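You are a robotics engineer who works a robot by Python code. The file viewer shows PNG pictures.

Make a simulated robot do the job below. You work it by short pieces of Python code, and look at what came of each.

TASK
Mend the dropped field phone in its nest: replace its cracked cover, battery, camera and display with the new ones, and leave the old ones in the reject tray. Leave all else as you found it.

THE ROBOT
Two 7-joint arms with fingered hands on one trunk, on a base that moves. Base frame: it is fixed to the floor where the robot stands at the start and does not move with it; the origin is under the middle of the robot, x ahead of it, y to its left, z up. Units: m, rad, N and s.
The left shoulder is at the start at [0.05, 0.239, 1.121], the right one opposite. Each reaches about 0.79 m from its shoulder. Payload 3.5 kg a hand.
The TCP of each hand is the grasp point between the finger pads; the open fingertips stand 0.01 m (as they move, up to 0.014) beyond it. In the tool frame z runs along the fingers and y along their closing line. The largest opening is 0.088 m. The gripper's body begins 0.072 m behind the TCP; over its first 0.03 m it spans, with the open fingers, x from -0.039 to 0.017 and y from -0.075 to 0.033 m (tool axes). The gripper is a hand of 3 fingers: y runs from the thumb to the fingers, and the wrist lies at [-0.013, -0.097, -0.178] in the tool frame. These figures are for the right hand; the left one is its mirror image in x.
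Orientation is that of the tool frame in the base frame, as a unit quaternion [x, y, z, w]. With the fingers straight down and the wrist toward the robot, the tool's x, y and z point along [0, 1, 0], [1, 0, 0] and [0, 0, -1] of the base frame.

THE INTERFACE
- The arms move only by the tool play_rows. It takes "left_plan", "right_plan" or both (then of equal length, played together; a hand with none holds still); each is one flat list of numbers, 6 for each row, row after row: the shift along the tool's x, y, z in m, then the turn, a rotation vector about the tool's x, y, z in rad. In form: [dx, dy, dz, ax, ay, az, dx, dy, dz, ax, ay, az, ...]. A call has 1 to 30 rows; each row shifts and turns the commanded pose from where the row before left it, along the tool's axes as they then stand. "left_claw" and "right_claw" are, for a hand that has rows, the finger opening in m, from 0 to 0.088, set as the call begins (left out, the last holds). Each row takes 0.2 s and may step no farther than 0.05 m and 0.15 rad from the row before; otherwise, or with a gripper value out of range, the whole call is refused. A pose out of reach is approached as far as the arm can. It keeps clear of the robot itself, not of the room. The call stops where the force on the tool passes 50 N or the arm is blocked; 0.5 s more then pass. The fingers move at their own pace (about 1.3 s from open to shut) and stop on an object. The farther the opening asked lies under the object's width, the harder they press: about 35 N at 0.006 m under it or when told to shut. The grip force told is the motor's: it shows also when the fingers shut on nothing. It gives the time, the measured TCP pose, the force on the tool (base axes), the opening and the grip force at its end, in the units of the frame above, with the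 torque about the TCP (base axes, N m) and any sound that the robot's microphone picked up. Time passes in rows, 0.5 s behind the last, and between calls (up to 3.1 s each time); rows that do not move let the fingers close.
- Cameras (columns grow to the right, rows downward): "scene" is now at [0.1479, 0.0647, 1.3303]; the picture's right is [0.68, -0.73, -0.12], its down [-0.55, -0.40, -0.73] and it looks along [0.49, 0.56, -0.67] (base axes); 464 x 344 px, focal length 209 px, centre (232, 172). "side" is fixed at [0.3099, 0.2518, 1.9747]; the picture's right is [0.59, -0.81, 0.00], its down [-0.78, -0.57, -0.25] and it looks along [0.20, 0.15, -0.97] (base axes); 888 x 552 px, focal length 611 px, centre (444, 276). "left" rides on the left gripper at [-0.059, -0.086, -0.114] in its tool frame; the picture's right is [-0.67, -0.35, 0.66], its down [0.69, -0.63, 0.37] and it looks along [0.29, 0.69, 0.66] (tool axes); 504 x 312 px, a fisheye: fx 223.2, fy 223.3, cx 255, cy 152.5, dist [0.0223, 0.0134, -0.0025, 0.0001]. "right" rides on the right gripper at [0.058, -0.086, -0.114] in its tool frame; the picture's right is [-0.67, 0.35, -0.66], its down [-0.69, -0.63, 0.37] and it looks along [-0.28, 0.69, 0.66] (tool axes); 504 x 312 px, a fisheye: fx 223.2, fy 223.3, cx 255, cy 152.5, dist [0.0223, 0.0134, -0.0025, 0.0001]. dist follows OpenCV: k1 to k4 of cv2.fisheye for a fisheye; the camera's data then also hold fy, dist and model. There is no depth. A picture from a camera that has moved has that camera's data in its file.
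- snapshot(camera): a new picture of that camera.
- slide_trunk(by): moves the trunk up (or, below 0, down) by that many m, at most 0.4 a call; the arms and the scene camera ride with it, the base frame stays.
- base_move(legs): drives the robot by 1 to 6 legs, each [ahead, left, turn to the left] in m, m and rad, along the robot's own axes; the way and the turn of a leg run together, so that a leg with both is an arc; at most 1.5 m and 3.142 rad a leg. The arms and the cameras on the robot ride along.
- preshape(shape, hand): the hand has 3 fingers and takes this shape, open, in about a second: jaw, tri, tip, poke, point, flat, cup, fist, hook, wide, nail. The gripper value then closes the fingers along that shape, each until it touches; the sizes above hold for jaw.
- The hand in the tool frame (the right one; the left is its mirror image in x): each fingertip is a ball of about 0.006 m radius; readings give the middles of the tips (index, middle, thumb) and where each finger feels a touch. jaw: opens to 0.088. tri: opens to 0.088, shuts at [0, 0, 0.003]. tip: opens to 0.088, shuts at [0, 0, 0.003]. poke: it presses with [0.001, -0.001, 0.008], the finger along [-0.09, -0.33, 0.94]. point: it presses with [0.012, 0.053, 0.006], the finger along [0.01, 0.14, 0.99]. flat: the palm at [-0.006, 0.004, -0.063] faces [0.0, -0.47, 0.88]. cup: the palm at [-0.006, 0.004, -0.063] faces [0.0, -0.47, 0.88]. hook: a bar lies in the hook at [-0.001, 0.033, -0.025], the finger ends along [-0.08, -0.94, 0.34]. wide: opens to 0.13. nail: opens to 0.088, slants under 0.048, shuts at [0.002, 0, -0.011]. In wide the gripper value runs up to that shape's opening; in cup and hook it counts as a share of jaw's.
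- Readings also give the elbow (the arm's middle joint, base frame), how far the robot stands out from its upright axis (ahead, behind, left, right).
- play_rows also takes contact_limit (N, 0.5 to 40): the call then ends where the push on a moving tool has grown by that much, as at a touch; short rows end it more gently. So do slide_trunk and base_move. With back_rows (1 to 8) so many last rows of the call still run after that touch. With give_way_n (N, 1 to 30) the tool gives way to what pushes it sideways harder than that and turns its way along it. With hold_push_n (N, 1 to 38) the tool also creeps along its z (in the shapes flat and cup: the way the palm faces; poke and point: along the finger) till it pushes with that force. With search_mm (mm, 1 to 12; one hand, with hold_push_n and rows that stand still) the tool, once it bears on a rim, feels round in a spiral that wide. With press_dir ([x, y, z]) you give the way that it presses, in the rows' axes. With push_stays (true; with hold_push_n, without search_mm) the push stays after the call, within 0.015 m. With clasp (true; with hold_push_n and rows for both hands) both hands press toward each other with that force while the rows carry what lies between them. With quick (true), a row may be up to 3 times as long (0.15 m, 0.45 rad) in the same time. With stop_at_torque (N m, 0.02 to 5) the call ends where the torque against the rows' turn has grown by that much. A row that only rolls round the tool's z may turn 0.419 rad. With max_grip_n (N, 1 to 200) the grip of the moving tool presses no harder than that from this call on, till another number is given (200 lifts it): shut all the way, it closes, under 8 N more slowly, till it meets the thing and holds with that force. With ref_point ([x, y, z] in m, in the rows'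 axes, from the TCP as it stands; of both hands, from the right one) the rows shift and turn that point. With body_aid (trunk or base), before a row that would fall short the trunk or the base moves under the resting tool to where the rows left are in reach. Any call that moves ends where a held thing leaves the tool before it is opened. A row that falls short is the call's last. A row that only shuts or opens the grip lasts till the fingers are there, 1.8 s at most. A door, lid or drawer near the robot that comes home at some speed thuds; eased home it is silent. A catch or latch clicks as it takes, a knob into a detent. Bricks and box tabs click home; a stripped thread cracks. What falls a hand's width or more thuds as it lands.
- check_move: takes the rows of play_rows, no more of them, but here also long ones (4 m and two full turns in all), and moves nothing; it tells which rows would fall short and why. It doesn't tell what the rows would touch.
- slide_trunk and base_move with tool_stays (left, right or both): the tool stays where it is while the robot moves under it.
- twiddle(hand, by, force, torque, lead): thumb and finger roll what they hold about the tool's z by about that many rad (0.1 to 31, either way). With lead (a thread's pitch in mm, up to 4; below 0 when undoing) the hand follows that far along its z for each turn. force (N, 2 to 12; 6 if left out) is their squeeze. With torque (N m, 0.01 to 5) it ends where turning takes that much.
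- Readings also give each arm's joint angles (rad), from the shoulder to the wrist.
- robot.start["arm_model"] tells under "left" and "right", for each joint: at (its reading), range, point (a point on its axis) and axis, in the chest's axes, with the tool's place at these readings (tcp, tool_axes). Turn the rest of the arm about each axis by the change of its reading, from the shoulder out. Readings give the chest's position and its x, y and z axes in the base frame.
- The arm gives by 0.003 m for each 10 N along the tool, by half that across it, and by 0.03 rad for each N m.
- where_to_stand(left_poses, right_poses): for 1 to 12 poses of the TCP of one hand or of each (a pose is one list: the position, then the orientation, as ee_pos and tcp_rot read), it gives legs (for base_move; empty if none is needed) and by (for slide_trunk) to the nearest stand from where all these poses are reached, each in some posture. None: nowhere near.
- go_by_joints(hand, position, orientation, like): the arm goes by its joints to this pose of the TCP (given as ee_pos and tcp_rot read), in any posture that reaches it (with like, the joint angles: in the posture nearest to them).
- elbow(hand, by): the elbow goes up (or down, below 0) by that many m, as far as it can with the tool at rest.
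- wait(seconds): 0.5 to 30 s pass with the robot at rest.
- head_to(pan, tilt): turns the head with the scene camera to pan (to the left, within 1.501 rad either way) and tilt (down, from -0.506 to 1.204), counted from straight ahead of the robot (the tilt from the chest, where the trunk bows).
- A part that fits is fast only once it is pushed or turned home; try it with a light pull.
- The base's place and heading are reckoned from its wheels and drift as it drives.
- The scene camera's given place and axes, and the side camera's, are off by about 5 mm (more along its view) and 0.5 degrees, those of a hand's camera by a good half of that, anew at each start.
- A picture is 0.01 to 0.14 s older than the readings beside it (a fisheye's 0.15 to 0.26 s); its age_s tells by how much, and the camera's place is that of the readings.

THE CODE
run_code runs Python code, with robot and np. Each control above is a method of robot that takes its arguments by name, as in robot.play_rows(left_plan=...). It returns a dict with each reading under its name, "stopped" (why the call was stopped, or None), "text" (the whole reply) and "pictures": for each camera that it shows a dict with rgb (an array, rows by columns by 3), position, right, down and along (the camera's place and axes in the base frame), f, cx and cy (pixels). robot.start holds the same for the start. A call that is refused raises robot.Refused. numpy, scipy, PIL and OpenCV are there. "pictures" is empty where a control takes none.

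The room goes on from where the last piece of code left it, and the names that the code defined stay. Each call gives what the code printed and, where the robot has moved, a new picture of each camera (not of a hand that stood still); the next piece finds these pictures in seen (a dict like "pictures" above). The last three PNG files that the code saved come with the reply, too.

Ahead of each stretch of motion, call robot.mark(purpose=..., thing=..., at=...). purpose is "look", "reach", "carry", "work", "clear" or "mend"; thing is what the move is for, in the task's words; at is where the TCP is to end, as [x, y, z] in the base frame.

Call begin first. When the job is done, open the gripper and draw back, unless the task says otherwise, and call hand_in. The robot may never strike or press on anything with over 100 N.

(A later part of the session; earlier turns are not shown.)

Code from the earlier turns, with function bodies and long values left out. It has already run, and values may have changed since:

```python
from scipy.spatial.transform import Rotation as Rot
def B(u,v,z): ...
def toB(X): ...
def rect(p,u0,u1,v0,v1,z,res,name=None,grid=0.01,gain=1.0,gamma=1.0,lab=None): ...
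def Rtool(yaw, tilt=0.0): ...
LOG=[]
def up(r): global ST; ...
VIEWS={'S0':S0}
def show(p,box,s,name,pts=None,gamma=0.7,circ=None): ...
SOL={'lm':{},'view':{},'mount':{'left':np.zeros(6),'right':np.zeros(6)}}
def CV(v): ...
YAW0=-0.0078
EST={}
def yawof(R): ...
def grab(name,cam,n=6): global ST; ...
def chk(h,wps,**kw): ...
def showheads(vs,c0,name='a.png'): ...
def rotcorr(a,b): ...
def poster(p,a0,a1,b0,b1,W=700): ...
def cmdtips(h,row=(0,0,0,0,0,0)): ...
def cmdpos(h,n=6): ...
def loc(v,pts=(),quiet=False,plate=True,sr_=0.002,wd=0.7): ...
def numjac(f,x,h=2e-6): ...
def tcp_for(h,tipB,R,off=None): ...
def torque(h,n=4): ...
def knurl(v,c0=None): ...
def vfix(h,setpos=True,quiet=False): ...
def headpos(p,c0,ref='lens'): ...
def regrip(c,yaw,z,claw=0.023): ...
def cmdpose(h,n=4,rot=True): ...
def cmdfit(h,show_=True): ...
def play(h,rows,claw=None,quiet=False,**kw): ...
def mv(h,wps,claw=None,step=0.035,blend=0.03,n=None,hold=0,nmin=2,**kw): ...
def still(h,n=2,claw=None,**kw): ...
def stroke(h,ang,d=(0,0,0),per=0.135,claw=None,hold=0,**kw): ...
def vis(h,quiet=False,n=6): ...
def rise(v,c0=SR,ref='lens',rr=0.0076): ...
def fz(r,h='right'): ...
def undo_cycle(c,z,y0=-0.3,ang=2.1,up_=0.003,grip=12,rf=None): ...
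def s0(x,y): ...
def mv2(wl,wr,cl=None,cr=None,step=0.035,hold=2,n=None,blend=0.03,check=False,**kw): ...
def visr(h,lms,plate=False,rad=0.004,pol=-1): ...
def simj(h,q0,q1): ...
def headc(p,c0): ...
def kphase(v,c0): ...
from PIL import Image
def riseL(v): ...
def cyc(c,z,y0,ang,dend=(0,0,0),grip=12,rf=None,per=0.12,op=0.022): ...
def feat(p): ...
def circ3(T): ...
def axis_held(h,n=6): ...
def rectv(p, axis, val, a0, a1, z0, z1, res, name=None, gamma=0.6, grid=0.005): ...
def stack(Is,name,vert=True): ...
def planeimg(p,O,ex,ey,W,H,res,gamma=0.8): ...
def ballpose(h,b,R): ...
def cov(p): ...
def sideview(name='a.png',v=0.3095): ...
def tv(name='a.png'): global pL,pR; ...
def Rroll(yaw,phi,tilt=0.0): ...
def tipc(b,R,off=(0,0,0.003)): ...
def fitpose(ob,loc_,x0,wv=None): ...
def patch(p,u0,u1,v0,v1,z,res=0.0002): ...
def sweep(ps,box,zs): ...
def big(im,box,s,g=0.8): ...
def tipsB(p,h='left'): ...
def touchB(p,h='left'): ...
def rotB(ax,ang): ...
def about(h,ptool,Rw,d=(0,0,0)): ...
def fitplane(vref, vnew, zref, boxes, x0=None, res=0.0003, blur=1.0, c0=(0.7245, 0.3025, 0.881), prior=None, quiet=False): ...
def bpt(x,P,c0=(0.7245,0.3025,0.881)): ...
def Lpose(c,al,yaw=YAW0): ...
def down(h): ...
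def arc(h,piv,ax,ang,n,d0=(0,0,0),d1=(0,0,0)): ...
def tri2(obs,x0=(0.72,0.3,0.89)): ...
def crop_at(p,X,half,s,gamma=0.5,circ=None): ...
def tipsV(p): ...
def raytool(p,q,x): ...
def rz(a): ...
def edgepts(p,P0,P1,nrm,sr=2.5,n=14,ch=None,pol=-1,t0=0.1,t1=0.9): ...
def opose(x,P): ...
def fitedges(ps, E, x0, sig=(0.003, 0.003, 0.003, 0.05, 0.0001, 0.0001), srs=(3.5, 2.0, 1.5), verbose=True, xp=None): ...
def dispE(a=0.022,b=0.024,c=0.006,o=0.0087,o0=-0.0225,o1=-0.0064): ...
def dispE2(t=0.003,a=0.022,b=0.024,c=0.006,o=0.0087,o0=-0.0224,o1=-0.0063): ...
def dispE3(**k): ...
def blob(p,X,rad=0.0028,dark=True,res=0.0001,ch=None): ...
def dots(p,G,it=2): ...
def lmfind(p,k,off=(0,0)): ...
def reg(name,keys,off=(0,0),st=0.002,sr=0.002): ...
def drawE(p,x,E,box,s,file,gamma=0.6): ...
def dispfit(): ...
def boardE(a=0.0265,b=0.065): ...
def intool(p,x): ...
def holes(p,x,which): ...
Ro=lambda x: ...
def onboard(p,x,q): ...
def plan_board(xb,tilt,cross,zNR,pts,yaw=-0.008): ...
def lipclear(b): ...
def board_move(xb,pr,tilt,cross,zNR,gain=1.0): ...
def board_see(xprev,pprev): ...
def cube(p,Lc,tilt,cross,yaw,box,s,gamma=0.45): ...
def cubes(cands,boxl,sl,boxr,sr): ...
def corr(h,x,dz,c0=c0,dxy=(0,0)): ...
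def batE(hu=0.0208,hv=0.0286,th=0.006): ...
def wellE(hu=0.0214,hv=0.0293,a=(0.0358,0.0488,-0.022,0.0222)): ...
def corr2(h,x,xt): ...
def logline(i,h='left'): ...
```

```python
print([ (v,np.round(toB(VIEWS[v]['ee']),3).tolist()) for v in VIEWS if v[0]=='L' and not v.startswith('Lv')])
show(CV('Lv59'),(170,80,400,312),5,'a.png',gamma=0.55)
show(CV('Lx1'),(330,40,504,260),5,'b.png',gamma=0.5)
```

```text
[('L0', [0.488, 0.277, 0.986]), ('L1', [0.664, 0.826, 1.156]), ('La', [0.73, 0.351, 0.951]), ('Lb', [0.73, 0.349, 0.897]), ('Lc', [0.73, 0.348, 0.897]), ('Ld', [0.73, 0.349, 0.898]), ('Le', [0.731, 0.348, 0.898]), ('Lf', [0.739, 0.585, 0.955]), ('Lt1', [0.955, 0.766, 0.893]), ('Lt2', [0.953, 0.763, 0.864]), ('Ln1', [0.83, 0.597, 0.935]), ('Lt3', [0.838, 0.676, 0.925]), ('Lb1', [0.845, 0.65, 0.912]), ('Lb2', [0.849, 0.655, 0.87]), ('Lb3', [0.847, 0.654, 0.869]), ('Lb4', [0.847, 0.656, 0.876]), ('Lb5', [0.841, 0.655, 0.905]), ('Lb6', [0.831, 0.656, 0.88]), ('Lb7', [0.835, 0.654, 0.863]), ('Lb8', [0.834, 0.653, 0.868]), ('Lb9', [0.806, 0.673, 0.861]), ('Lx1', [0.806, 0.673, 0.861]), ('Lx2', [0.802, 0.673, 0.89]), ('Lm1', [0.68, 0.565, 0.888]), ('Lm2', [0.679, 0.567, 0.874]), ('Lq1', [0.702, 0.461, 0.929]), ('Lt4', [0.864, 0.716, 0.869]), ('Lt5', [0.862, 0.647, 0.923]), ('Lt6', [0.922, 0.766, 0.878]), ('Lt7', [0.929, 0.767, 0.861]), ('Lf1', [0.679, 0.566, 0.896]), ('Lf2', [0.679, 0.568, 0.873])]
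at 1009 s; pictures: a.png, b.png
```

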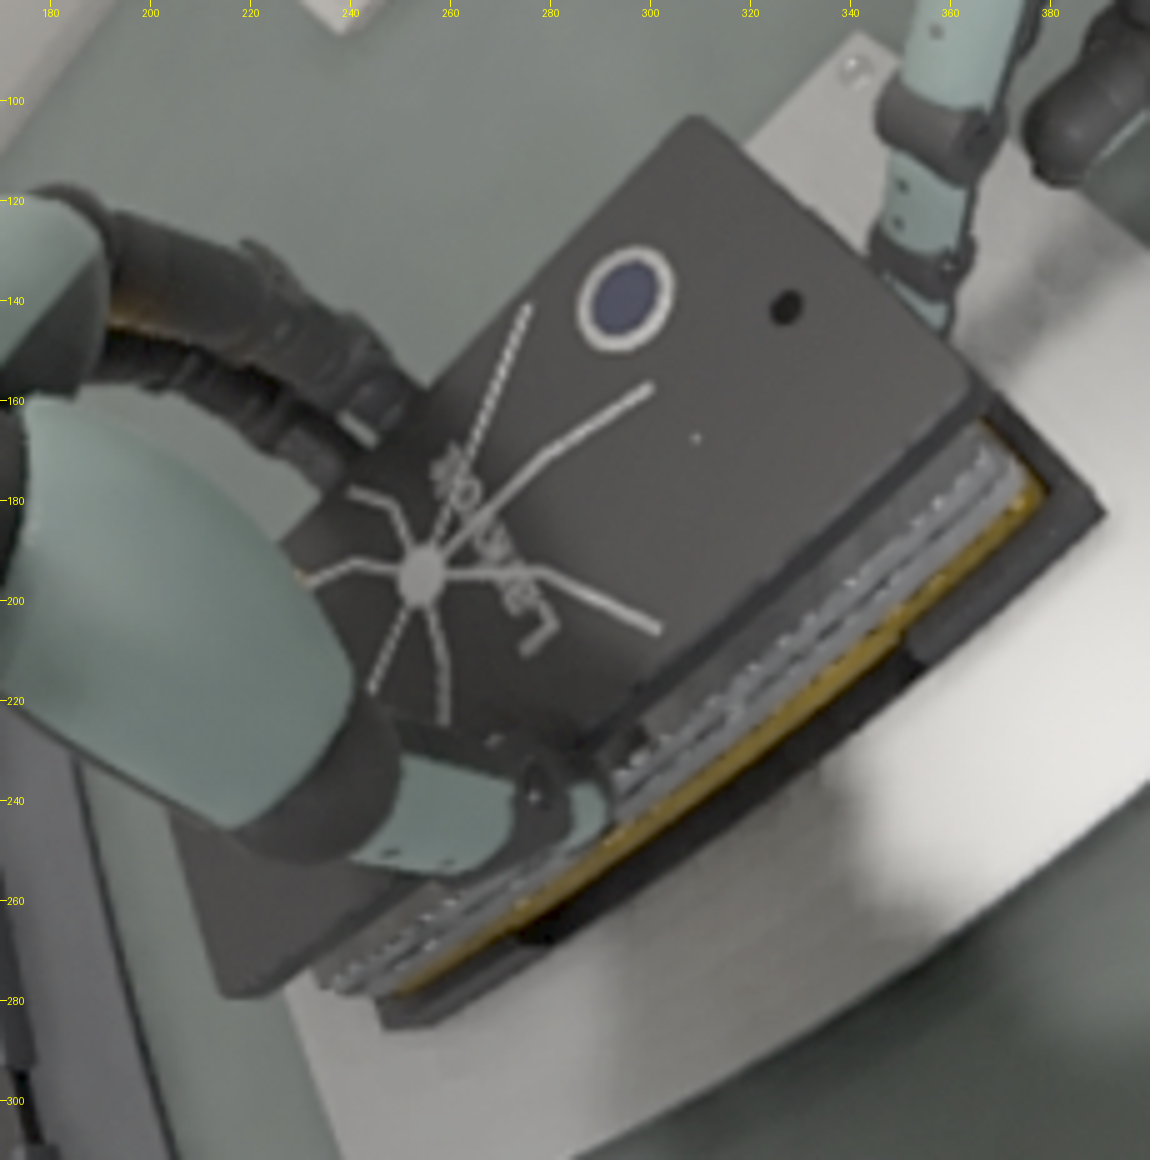

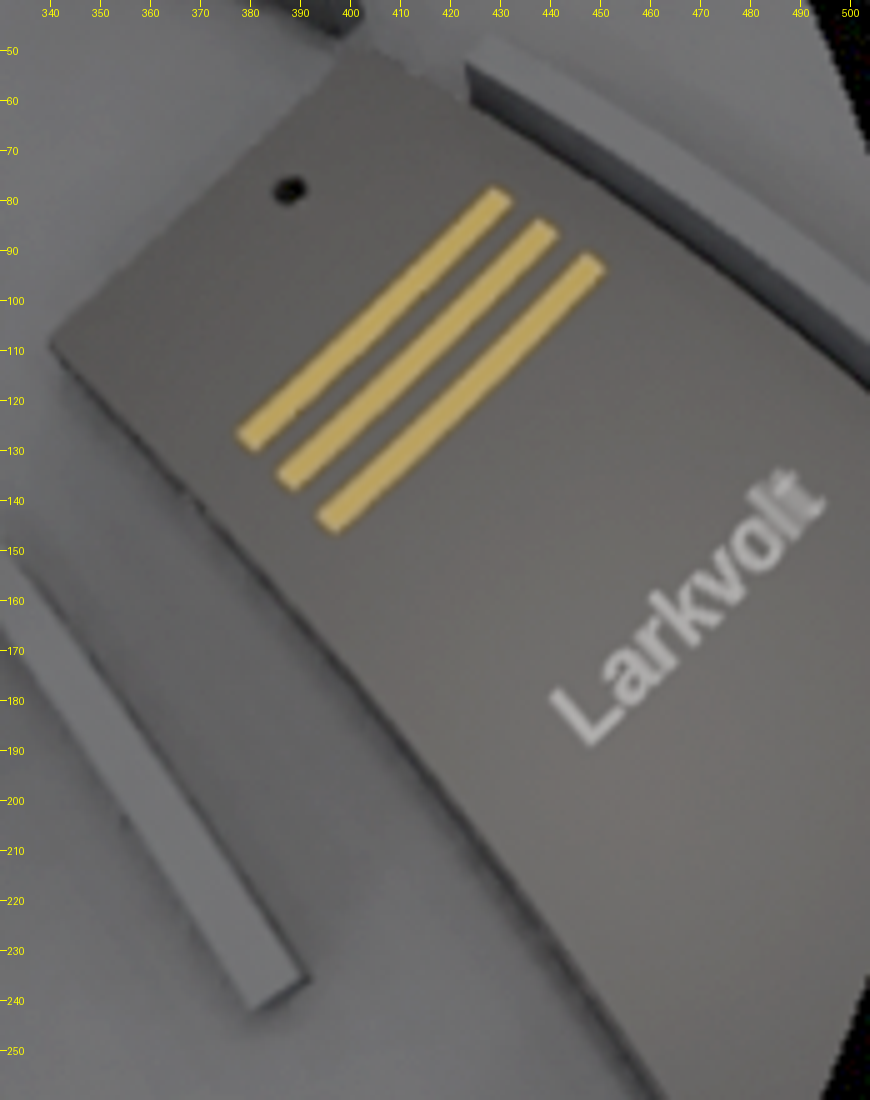

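```python
YC=YAW0-np.pi/2
w=[(np.array([0.80,0.53,0.925]),Rtool(-0.9)),(np.array([0.834,0.563,0.885]),Rtool(YC)),(np.array([0.832,0.563,0.864]),Rtool(YC)),(np.array([0.80,0.563,0.864]),Rtool(YC)),(np.array([0.79,0.563,0.885]),Rtool(YC)),(np.array([0.725,0.563,0.88]),Rtool(YC)),(np.array([0.725,0.563,0.863]),Rtool(YC))]
chk('left',w,step=0.035,blend=0.005)
```

```text
every row is in reach
left fingertips at the last pose, as now bent (base frame): [[0.444, 0.77, 0.859], [0.457, 0.775, 0.86], [0.413, 0.852, 0.86]]
at 1009 s; pictures: scene, side
```

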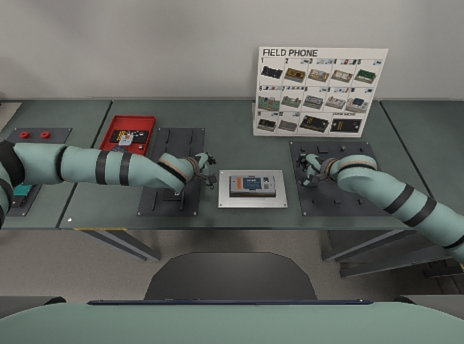

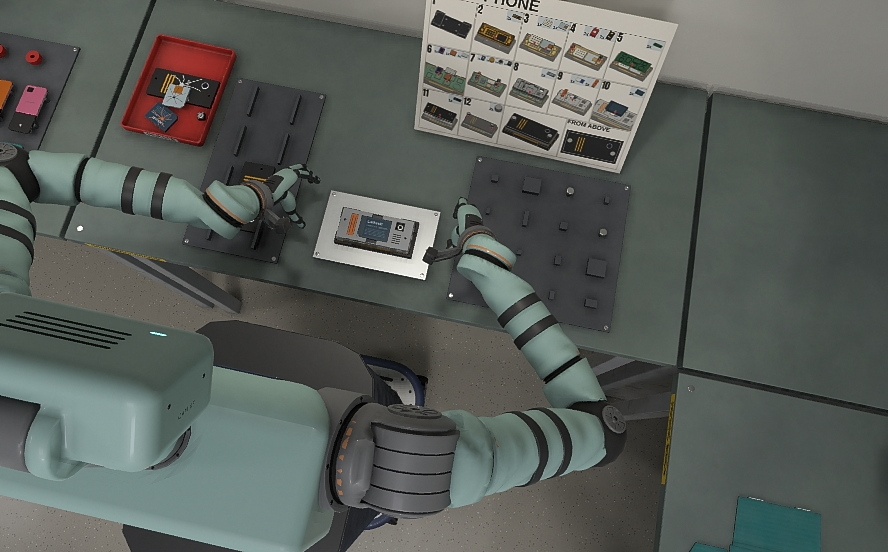

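```python
robot.mark(purpose='reach',thing='new cover',at=list(B(0.833,0.563,0.878)))
r=up(robot.preshape(shape='tip',hand='left')); cmdfit('left')
r=mv('left',[(np.array([0.80,0.53,0.915]),Rtool(-0.95)),(np.array([0.833,0.563,0.876]),Rtool(YC))],claw=0.024,hold=3,blend=0.04)
def lv(name,cam='left',n=6):
    grab(name,cam,n); SOL['view'][name]=np.zeros(6); p=CV(name); p['name']=name; print(name,'TCP',toB(p['tp']),'yaw %.4f'%yawof(p['tR']),'z',toB(p['tR'][:,2])); return p
pl=lv('Lc1')
Image.fromarray((255*(pl['rgb']/255.)**0.55).astype(np.uint8)).resize((1512,936),Image.BICUBIC).save('a.png')
rect(pl,0.66,0.86,0.50,0.63,0.862,0.0002,'b.png',gamma=0.55)
```

```text
cmd left [0.7411 0.4311 0.9249] yaw -0.0077 z [-0.003  -0.3423 -0.9396] rms 0.26
t=1014.2 l B=[0.8328 0.5612 0.8756] w=0.0247 gf=0.2 F=[-0.5 -0.9 -0.7] T=[0.01 0.02 0.01] meanF=[ 0.1  0.3 -0.3]
Lc1 TCP [0.8325 0.5616 0.8766] yaw -1.5786 z [-0.0009  0.003  -0.9999]
at 1014 s; pictures: scene, left, side, a.png, b.png
```

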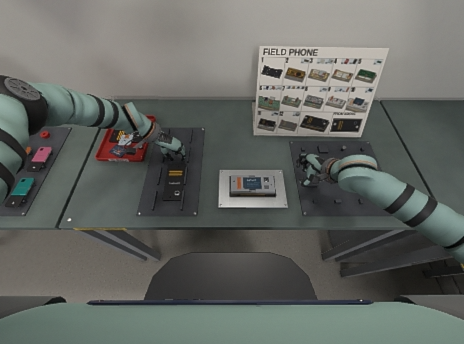

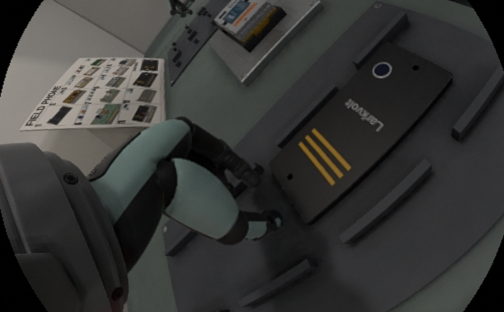

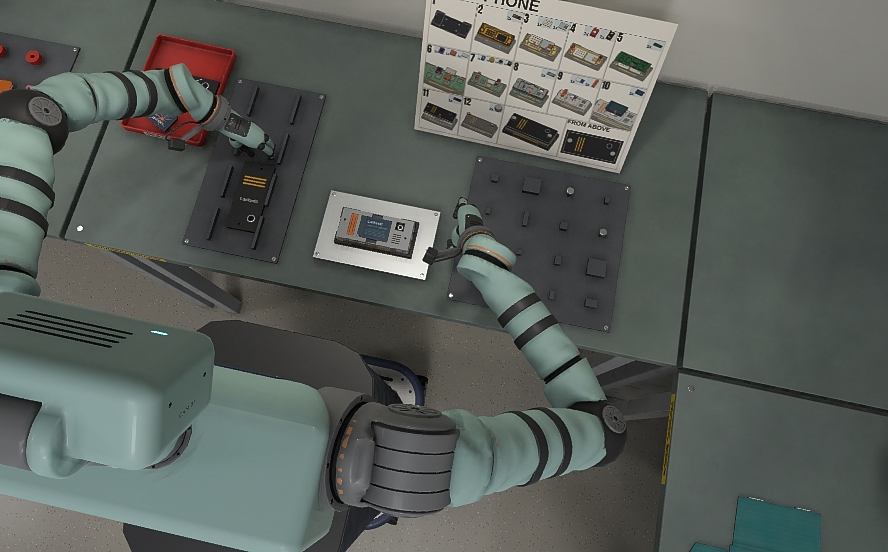

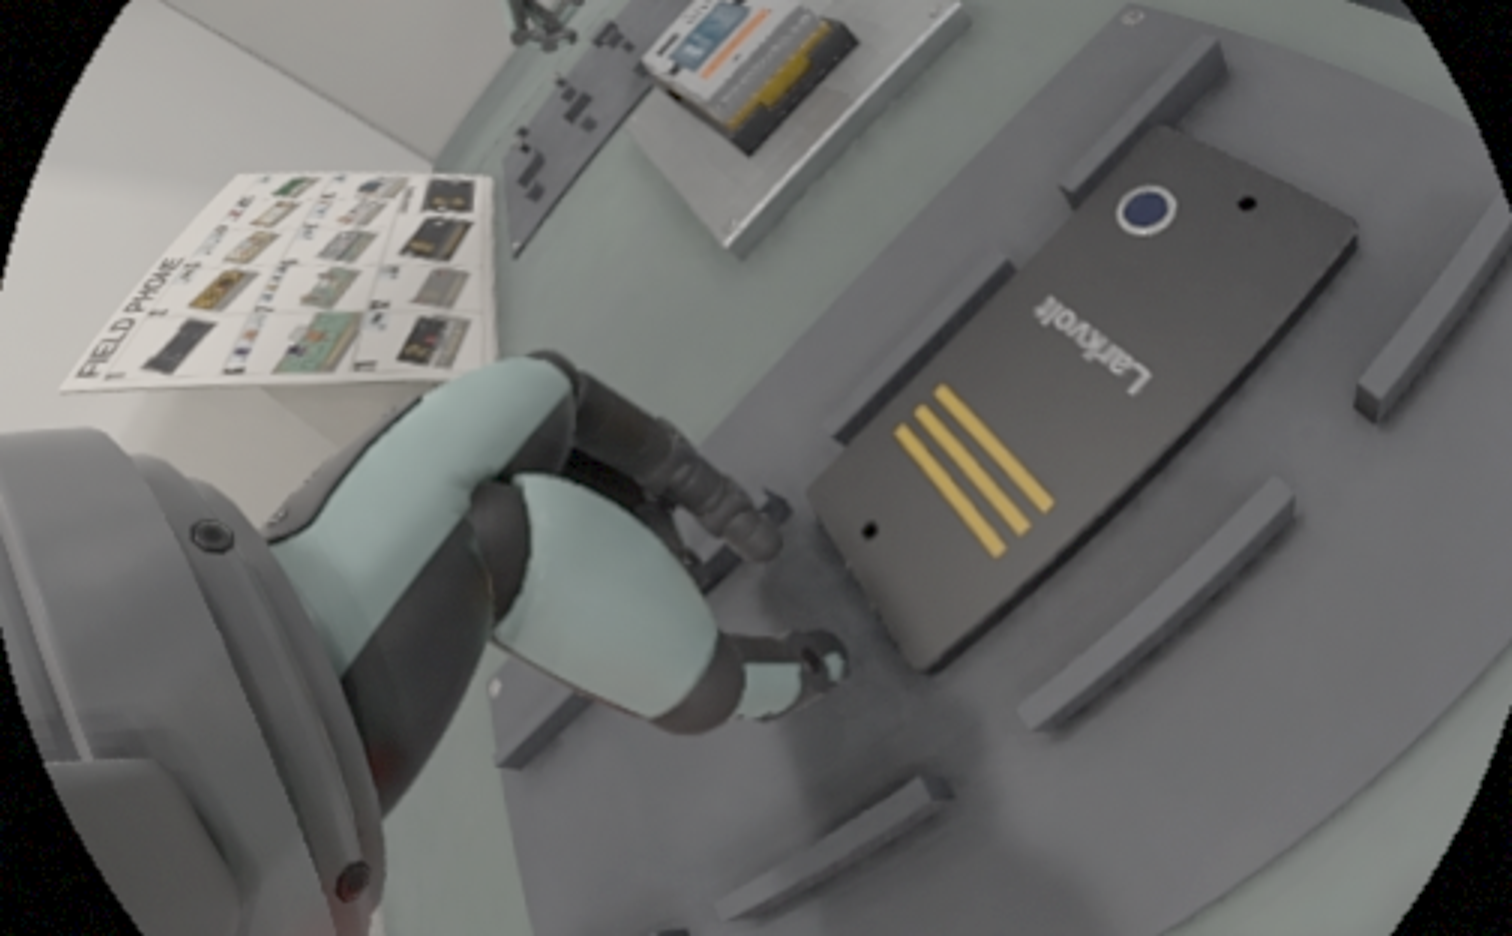

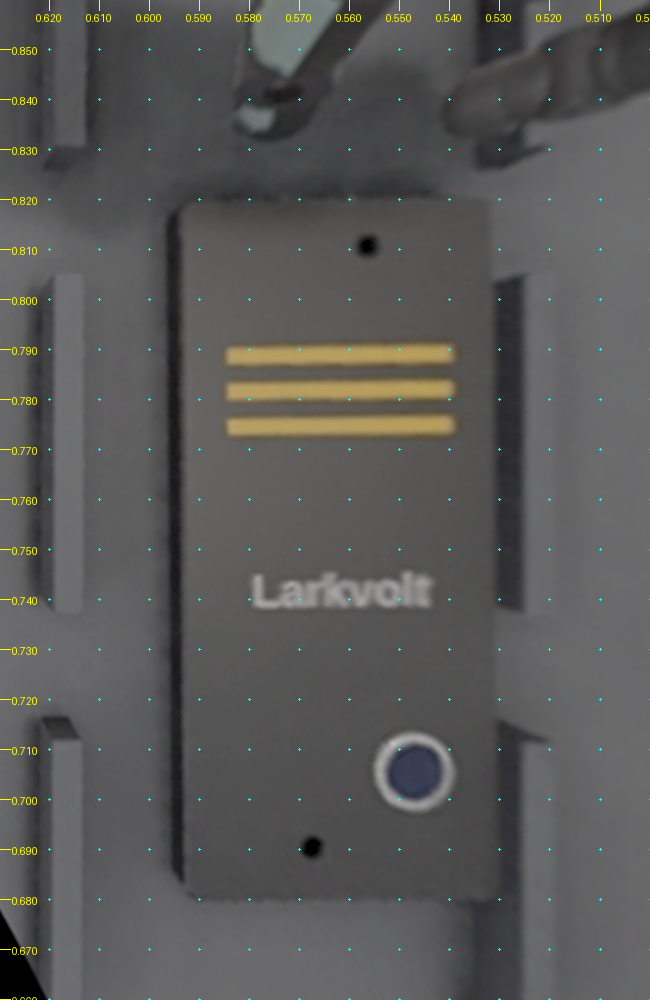

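```python
p,R=EST['left']
robot.mark(purpose='reach',thing='new cover',at=list(B(0.832,0.5635,0.8645)))
r=mv('left',[(np.array([0.832,0.5635,0.867]),R)],n=3,blend=0.0)
r=mv('left',[(np.array([0.832,0.5635,0.861]),R)],n=6,blend=0.0,contact_limit=1.5)
pl=lv('Lc2')
print(tipsB(pl),touchB(pl))
EC=[((0.031,-0.07,0),(0.031,0.07,0),(1,0,0),None,1,0.1,0.9)]
show(pl,(200,100,400,280),6,'a.png',gamma=0.5)
rect(pl,0.66,0.86,0.50,0.63,0.862,0.0002,'b.png',gamma=0.55)
```

```text
t=1015.1 l B=[0.8313 0.5624 0.8676] w=0.0247 gf=0.0 F=[-0.5  0.2  0.4] T=[-0.02 -0.02  0.01]
t=1016.6 l B=[0.8333 0.5615 0.8658] w=0.0247 gf=0.1 F=[0.2 1.  0.8] T=[-0.04 -0.   -0.02]
  > stopped in row 5 (left hand): the force on the tool changed by as much as was asked; the commanded pose now lies on the row's line, as far along as the tool got
 cmd left [0.8321 0.5638 0.8643] yaw -1.5782 z [ 0.0001 -0.0005 -1.    ] rms 0.30
Lc2 TCP [0.8326 0.5616 0.8659] yaw -1.5805 z [ 0.      0.0053 -1.    ]
[array([0.8325, 0.5439, 0.8617]), array([0.8403, 0.5642, 0.9051]), array([0.8331, 0.5805, 0.8648])] []
at 1017 s; pictures: scene, left, side, a.png, b.png
```

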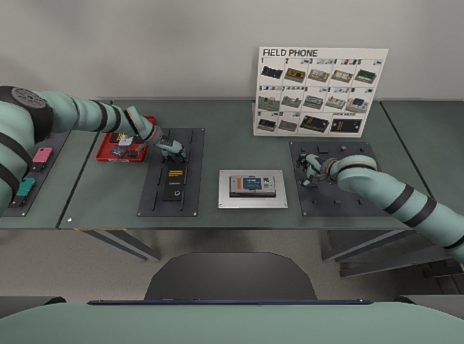

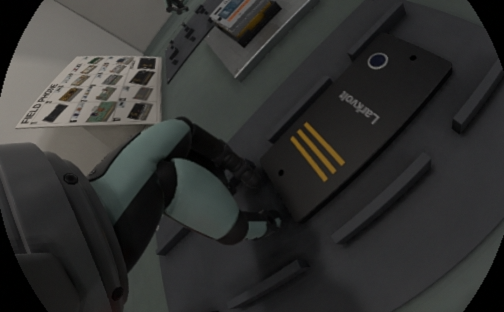

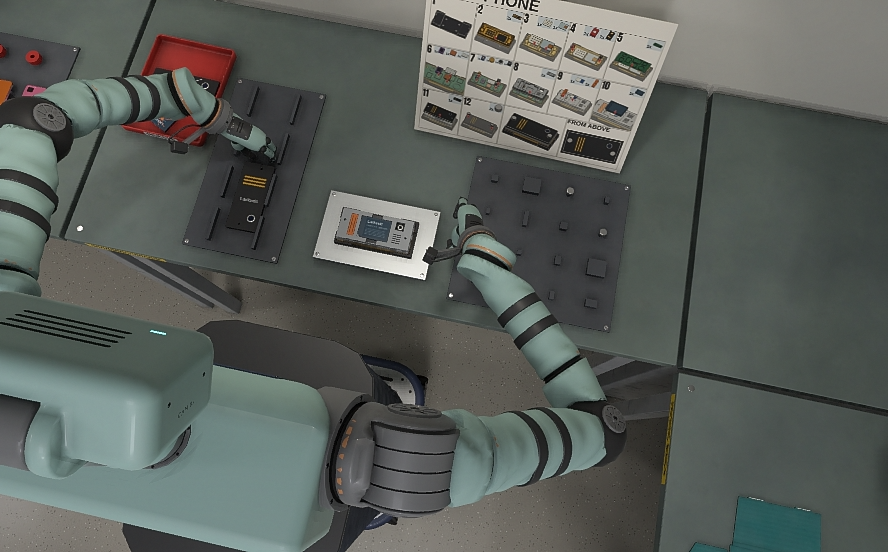

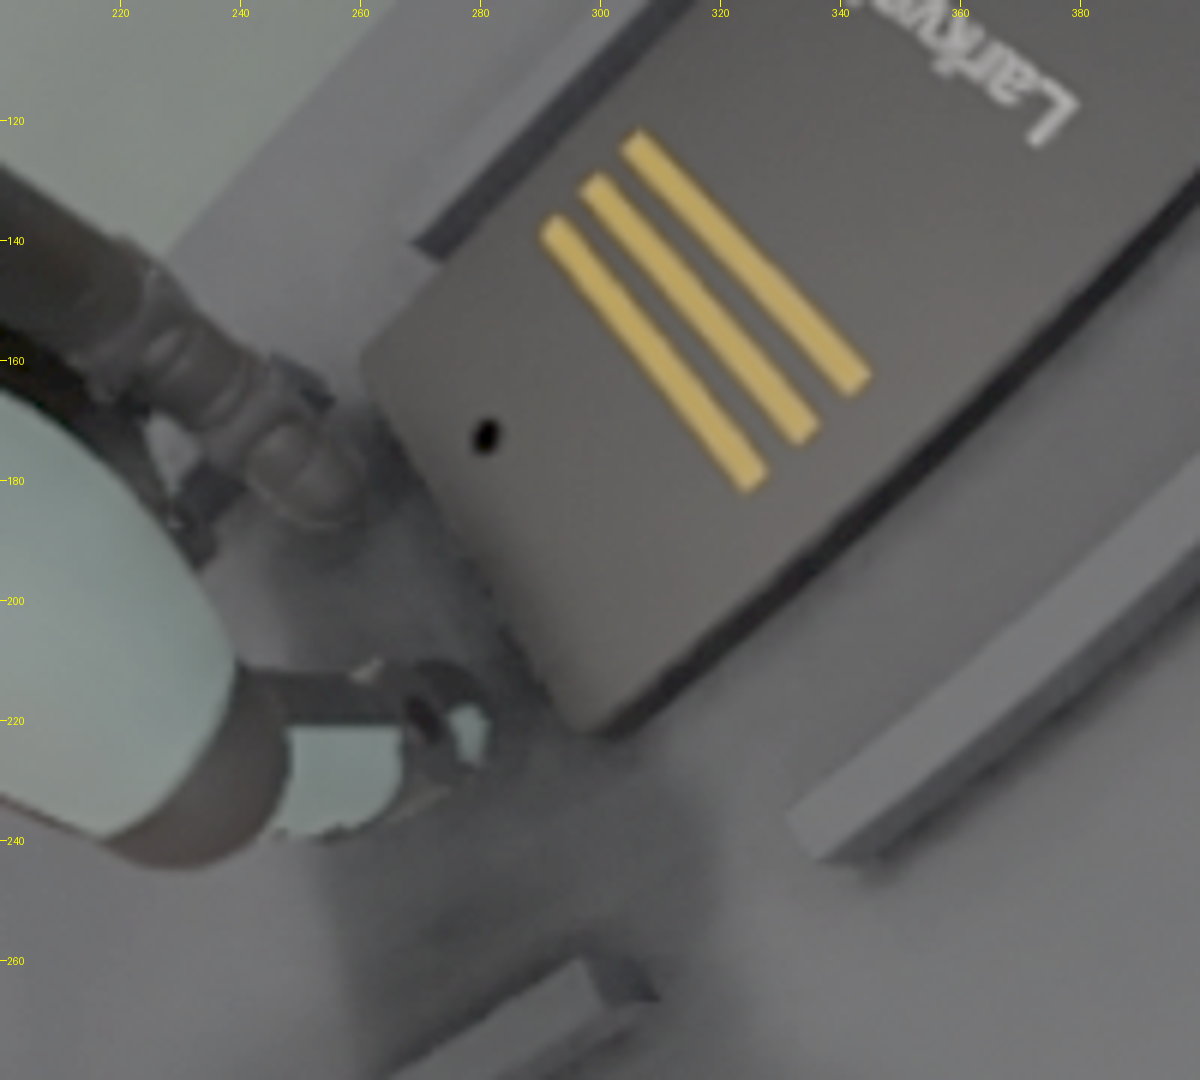

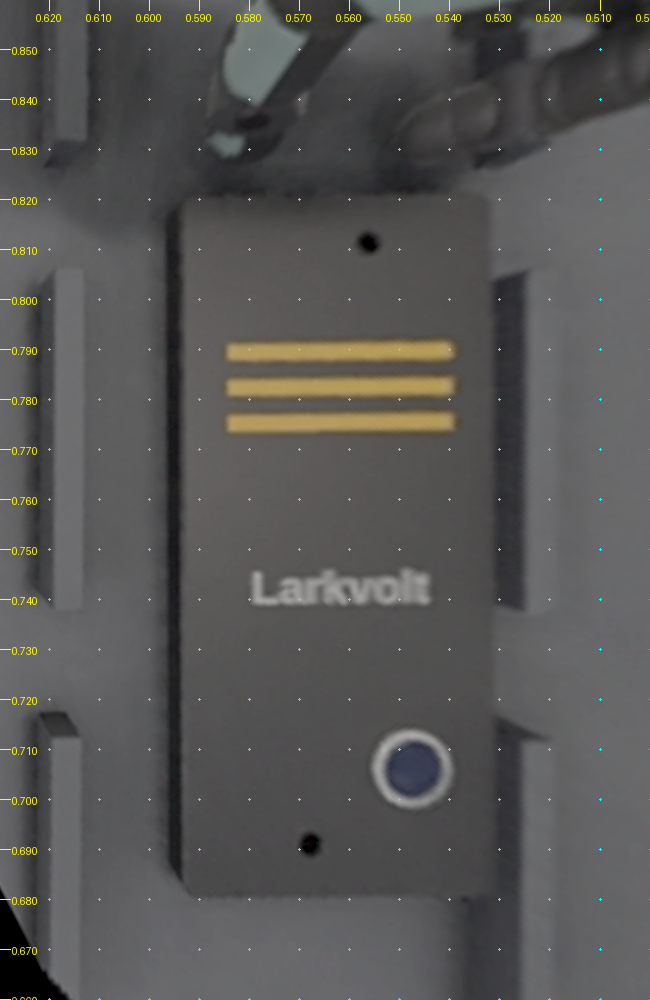

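```python
p,R=EST['left']
R2=Rtool(YC+0.006,-0.055)
robot.mark(purpose='work',thing='new cover',at=list(B(0.802,0.564,0.864)))
r=mv('left',[(np.array([0.827,0.5642,0.8641]),R2),(np.array([0.802,0.5642,0.8641]),R2)],n=9,hold=2,blend=0.004,contact_limit=6)
pl=lv('Lc3')
print(tipsB(pl),touchB(pl))
show(pl,(200,100,400,280),6,'a.png',gamma=0.5)
rect(pl,0.64,0.84,0.50,0.63,0.862,0.0002,'b.png',gamma=0.55)
```

```text
t=1019.1 l B=[0.8011 0.5622 0.8667] w=0.0234 gf=0.1 F=[ 1.7 -0.3  5.4] T=[ 0.09 -0.02  0.  ] meanF=[ 1.  -0.3  4.4]
    left_touch: [-, -, [-0.0031, -0.0214, 0.0101]] tips [[0.0001, 0.0178, 0.0041], [0.0077, -0.0029, -0.0392], [-0.0003, -0.0177, 0.0032]]
Lc3 TCP [0.8007 0.5621 0.8663] yaw -1.5794 z [-0.0021 -0.0459 -0.9989]
[array([0.8006, 0.5442, 0.8631]), array([0.8085, 0.5668, 0.9053]), array([0.8005, 0.5797, 0.8623])] [None, None, array([0.7978, 0.5831, 0.8553])]
at 1019 s; pictures: scene, left, side, a.png, b.png
```

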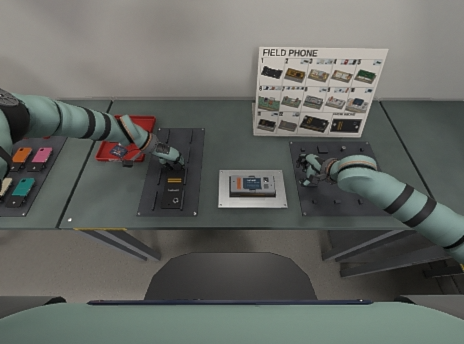

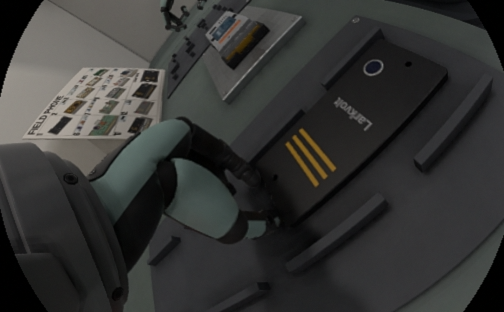

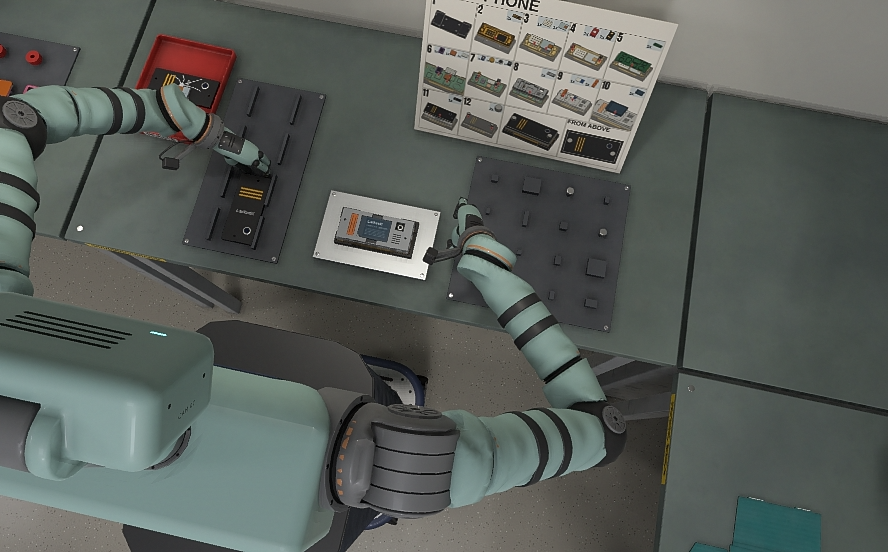

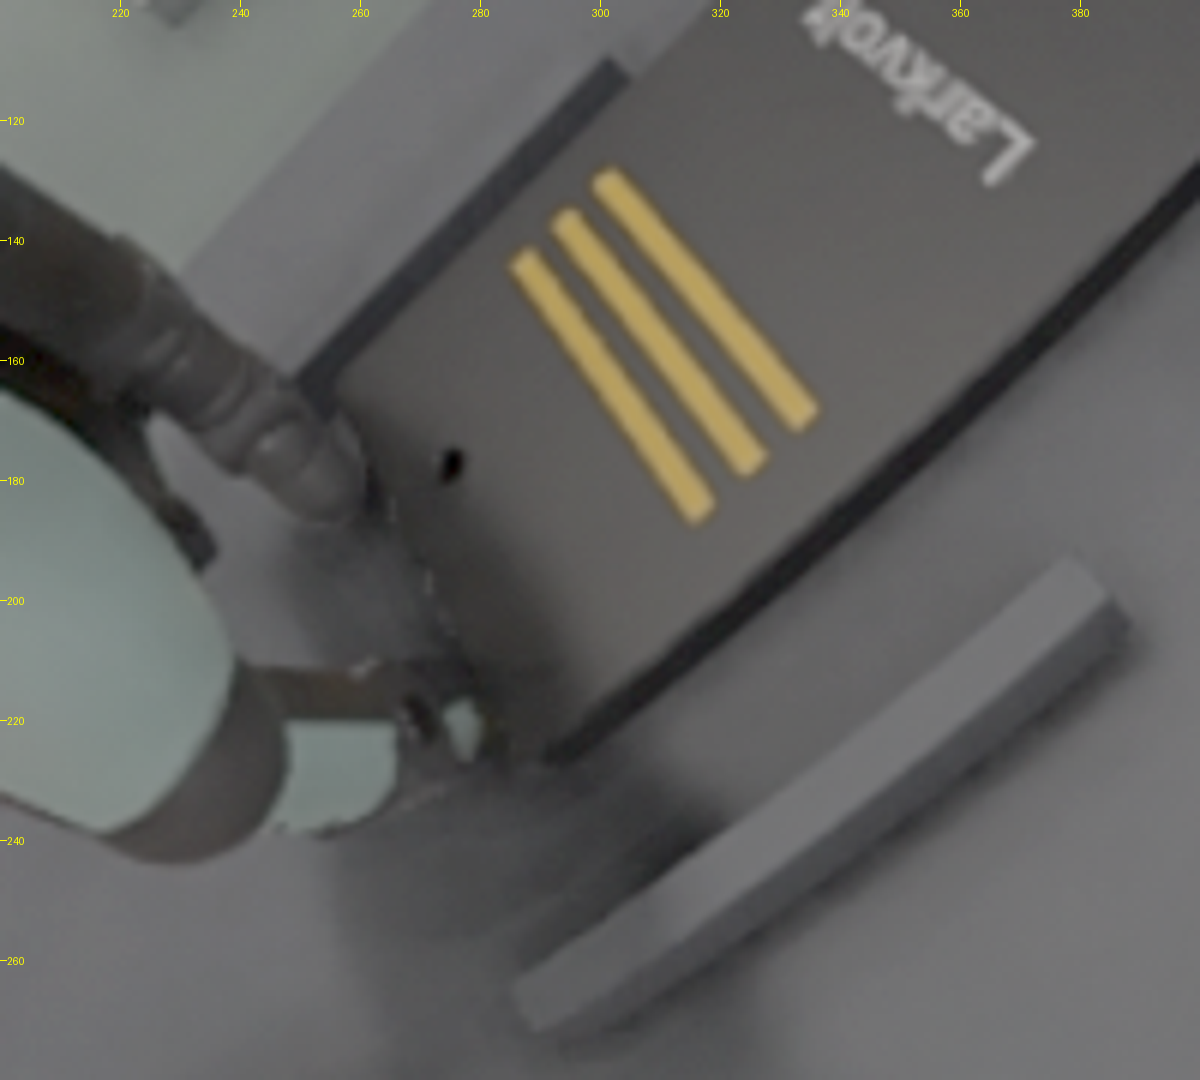

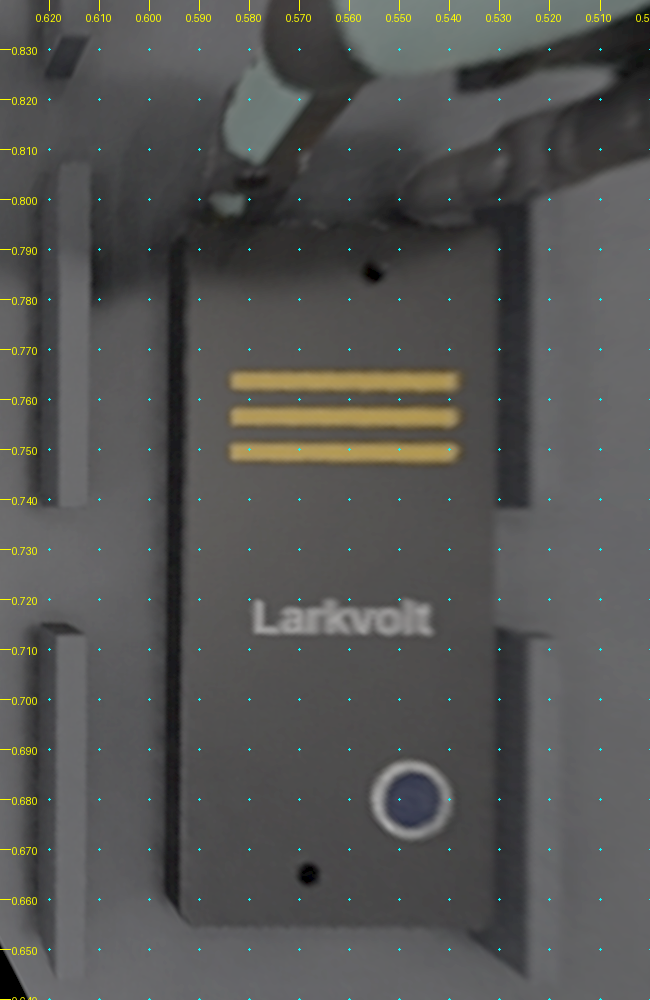

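```python
p,R=EST['left']
R2=Rtool(YC,-0.015)
robot.mark(purpose='reach',thing='new cover',at=list(B(0.7255,0.5635,0.8645)))
r=mv('left',[(np.array([0.803,0.564,0.883]),R)],n=3,blend=0.0)
r=mv('left',[(np.array([0.78,0.564,0.888]),R2),(np.array([0.7257,0.5635,0.886]),R2),(np.array([0.7257,0.5635,0.8695]),R2)],claw=0.069,n=9,hold=3,blend=0.014)
pl=lv('Lc4')
print(tipsB(pl),touchB(pl))
show(pl,(170,70,400,300),5,'a.png',gamma=0.5)
rect(pl,0.64,0.84,0.50,0.63,0.862,0.0002,'b.png',gamma=0.55)
```

```text
t=1020.0 l B=[0.802  0.5629 0.8828] w=0.0255 gf=0.1 F=[ 0.5 -0.  -0.8] T=[-0.01 -0.02  0.02]
t=1022.5 l B=[0.7271 0.5642 0.8695] w=0.0684 gf=0.0 F=[ 0.7 -1.6  0.5] T=[0.01 0.03 0.  ] meanF=[-0.3  0.2 -0.4]
Lc4 TCP [0.7267 0.5636 0.8699] yaw -1.5776 z [-0.0012 -0.0165 -0.9999]
[array([0.726 , 0.5231, 0.868 ]), array([0.7345, 0.5671, 0.909 ]), array([0.7266, 0.6055, 0.8678])] []
at 1023 s; pictures: scene, left, side, a.png, b.png
```

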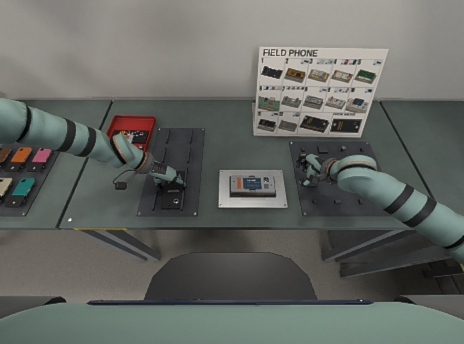

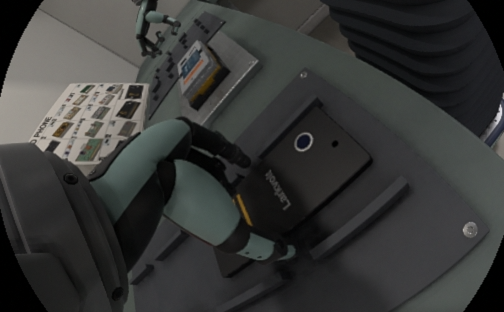

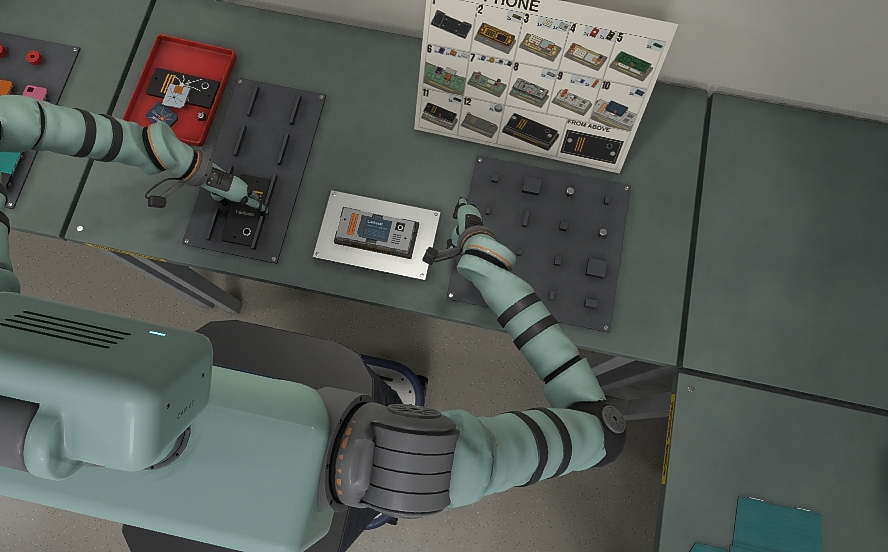

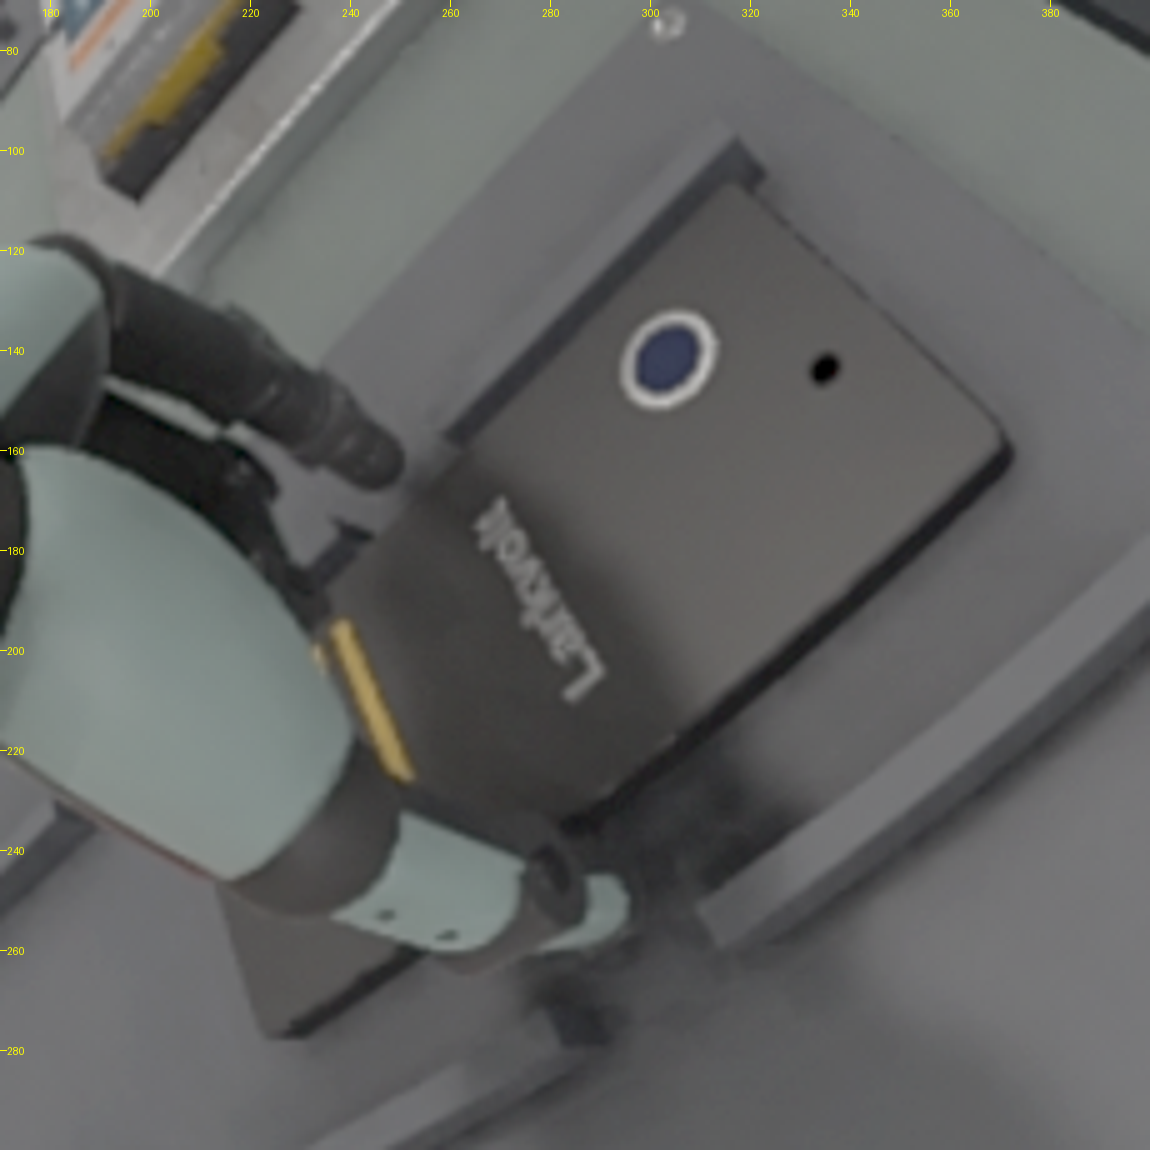

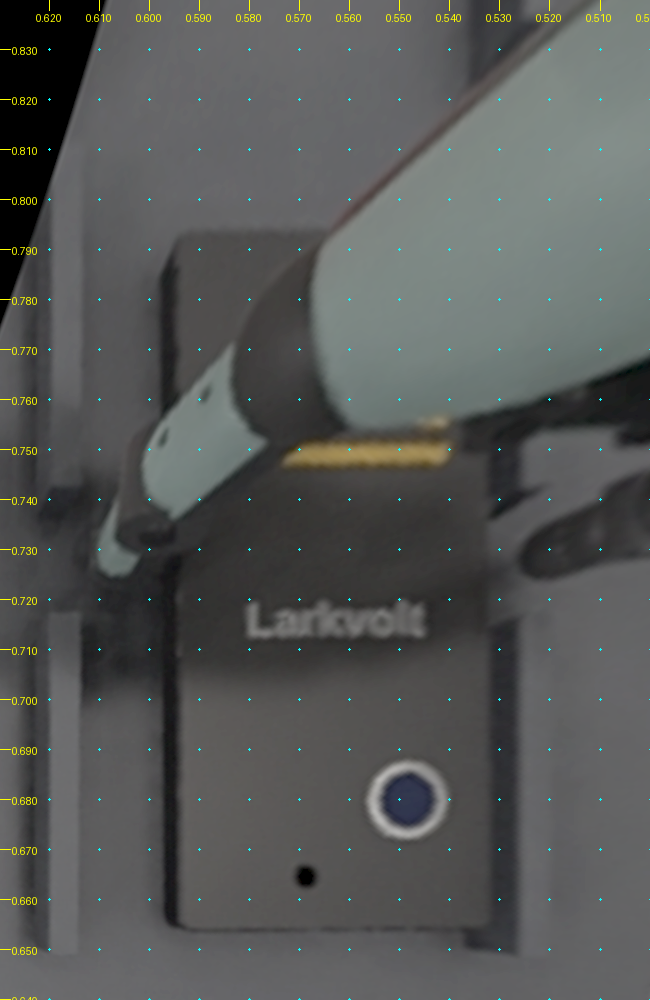

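```python
p,R=EST['left']
r=mv('left',[(p+np.array([-0.0021,-0.0007,-0.002]),R),(p+np.array([-0.0021,-0.0007,-0.005]),R)],n=3,blend=0.0,claw=0.0648)
r=still('left',6,hold_push_n=8)
pl=lv('Lc5')
print(tipsB(pl),touchB(pl))
r=still('left',6,claw=0.05,max_grip_n=3,hold_push_n=8)
pl=lv('Lc6')
print(tipsB(pl),touchB(pl))
show(pl,(170,70,400,300),5,'a.png',gamma=0.5)
rect(pl,0.64,0.84,0.50,0.63,0.862,0.0002,'b.png',gamma=0.55)
```

```text
t=1023.6 l B=[0.7253 0.5637 0.8652] w=0.0638 gf=0.1 F=[0.4 0.4 1.1] T=[ 0.03  0.03 -0.01]
    left_touch: [-, -, [-0.003, -0.0394, 0.0072]] tips [[0.0001, 0.0372, 0.0038], [0.0066, -0.0034, -0.0394], [0.0008, -0.0368, 0.0031]]
t=1025.0 l B=[0.7244 0.5613 0.8642] w=0.0659 gf=0.0 F=[-1.  -1.9 10.9] T=[ 0.42 -0.    0.03] meanF=[-0.2 -1.   6.4]
    left_touch: [-, -, [-0.001, -0.045, 0.0092]] tips [[0.0006, 0.0375, 0.003], [0.007, -0.0035, -0.0385], [-0.0003, -0.0397, 0.002]]
 cmd left [0.7246 0.5635 0.8606] yaw -1.5784 z [ 0.     -0.0155 -0.9999] rms 0.24
Lc5 TCP [0.7239 0.5616 0.8644] yaw -1.5771 z [-0.0037 -0.0069 -1.    ]
[array([0.7243, 0.5241, 0.8617]), array([0.7311, 0.5653, 0.9028]), array([0.7239, 0.6013, 0.8621])] [None, None, array([0.7232, 0.6065, 0.8549])]
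t=1026.4 l B=[0.7249 0.5632 0.8642] w=0.0572 gf=2.3 F=[-0.3  1.8  6.8] T=[ 0.22 -0.01  0.02] meanF=[0.1 0.6 8.4]
    left_touch: [[-0.001, 0.0317, 0.0048], -, [-0.0022, -0.041, 0.0077]] tips [[0.0, 0.0345, 0.0032], [0.0067, -0.003, -0.0423], [0.0009, -0.0389, 0.0016]]
 cmd left [0.7244 0.5636 0.8614] yaw -1.5784 z [-0.0002 -0.0153 -0.9999] rms 0.25
Lc6 TCP [0.7252 0.5632 0.8641] yaw -1.5772 z [-0.0026 -0.0092 -1.    ]
[array([0.725 , 0.5286, 0.8612]), array([0.732 , 0.5665, 0.9063]), array([0.7264, 0.602 , 0.8621])] [array([0.724 , 0.5314, 0.8596]), None, array([0.7233, 0.6041, 0.856 ])]
at 1026 s; pictures: scene, left, side, a.png, b.png
```

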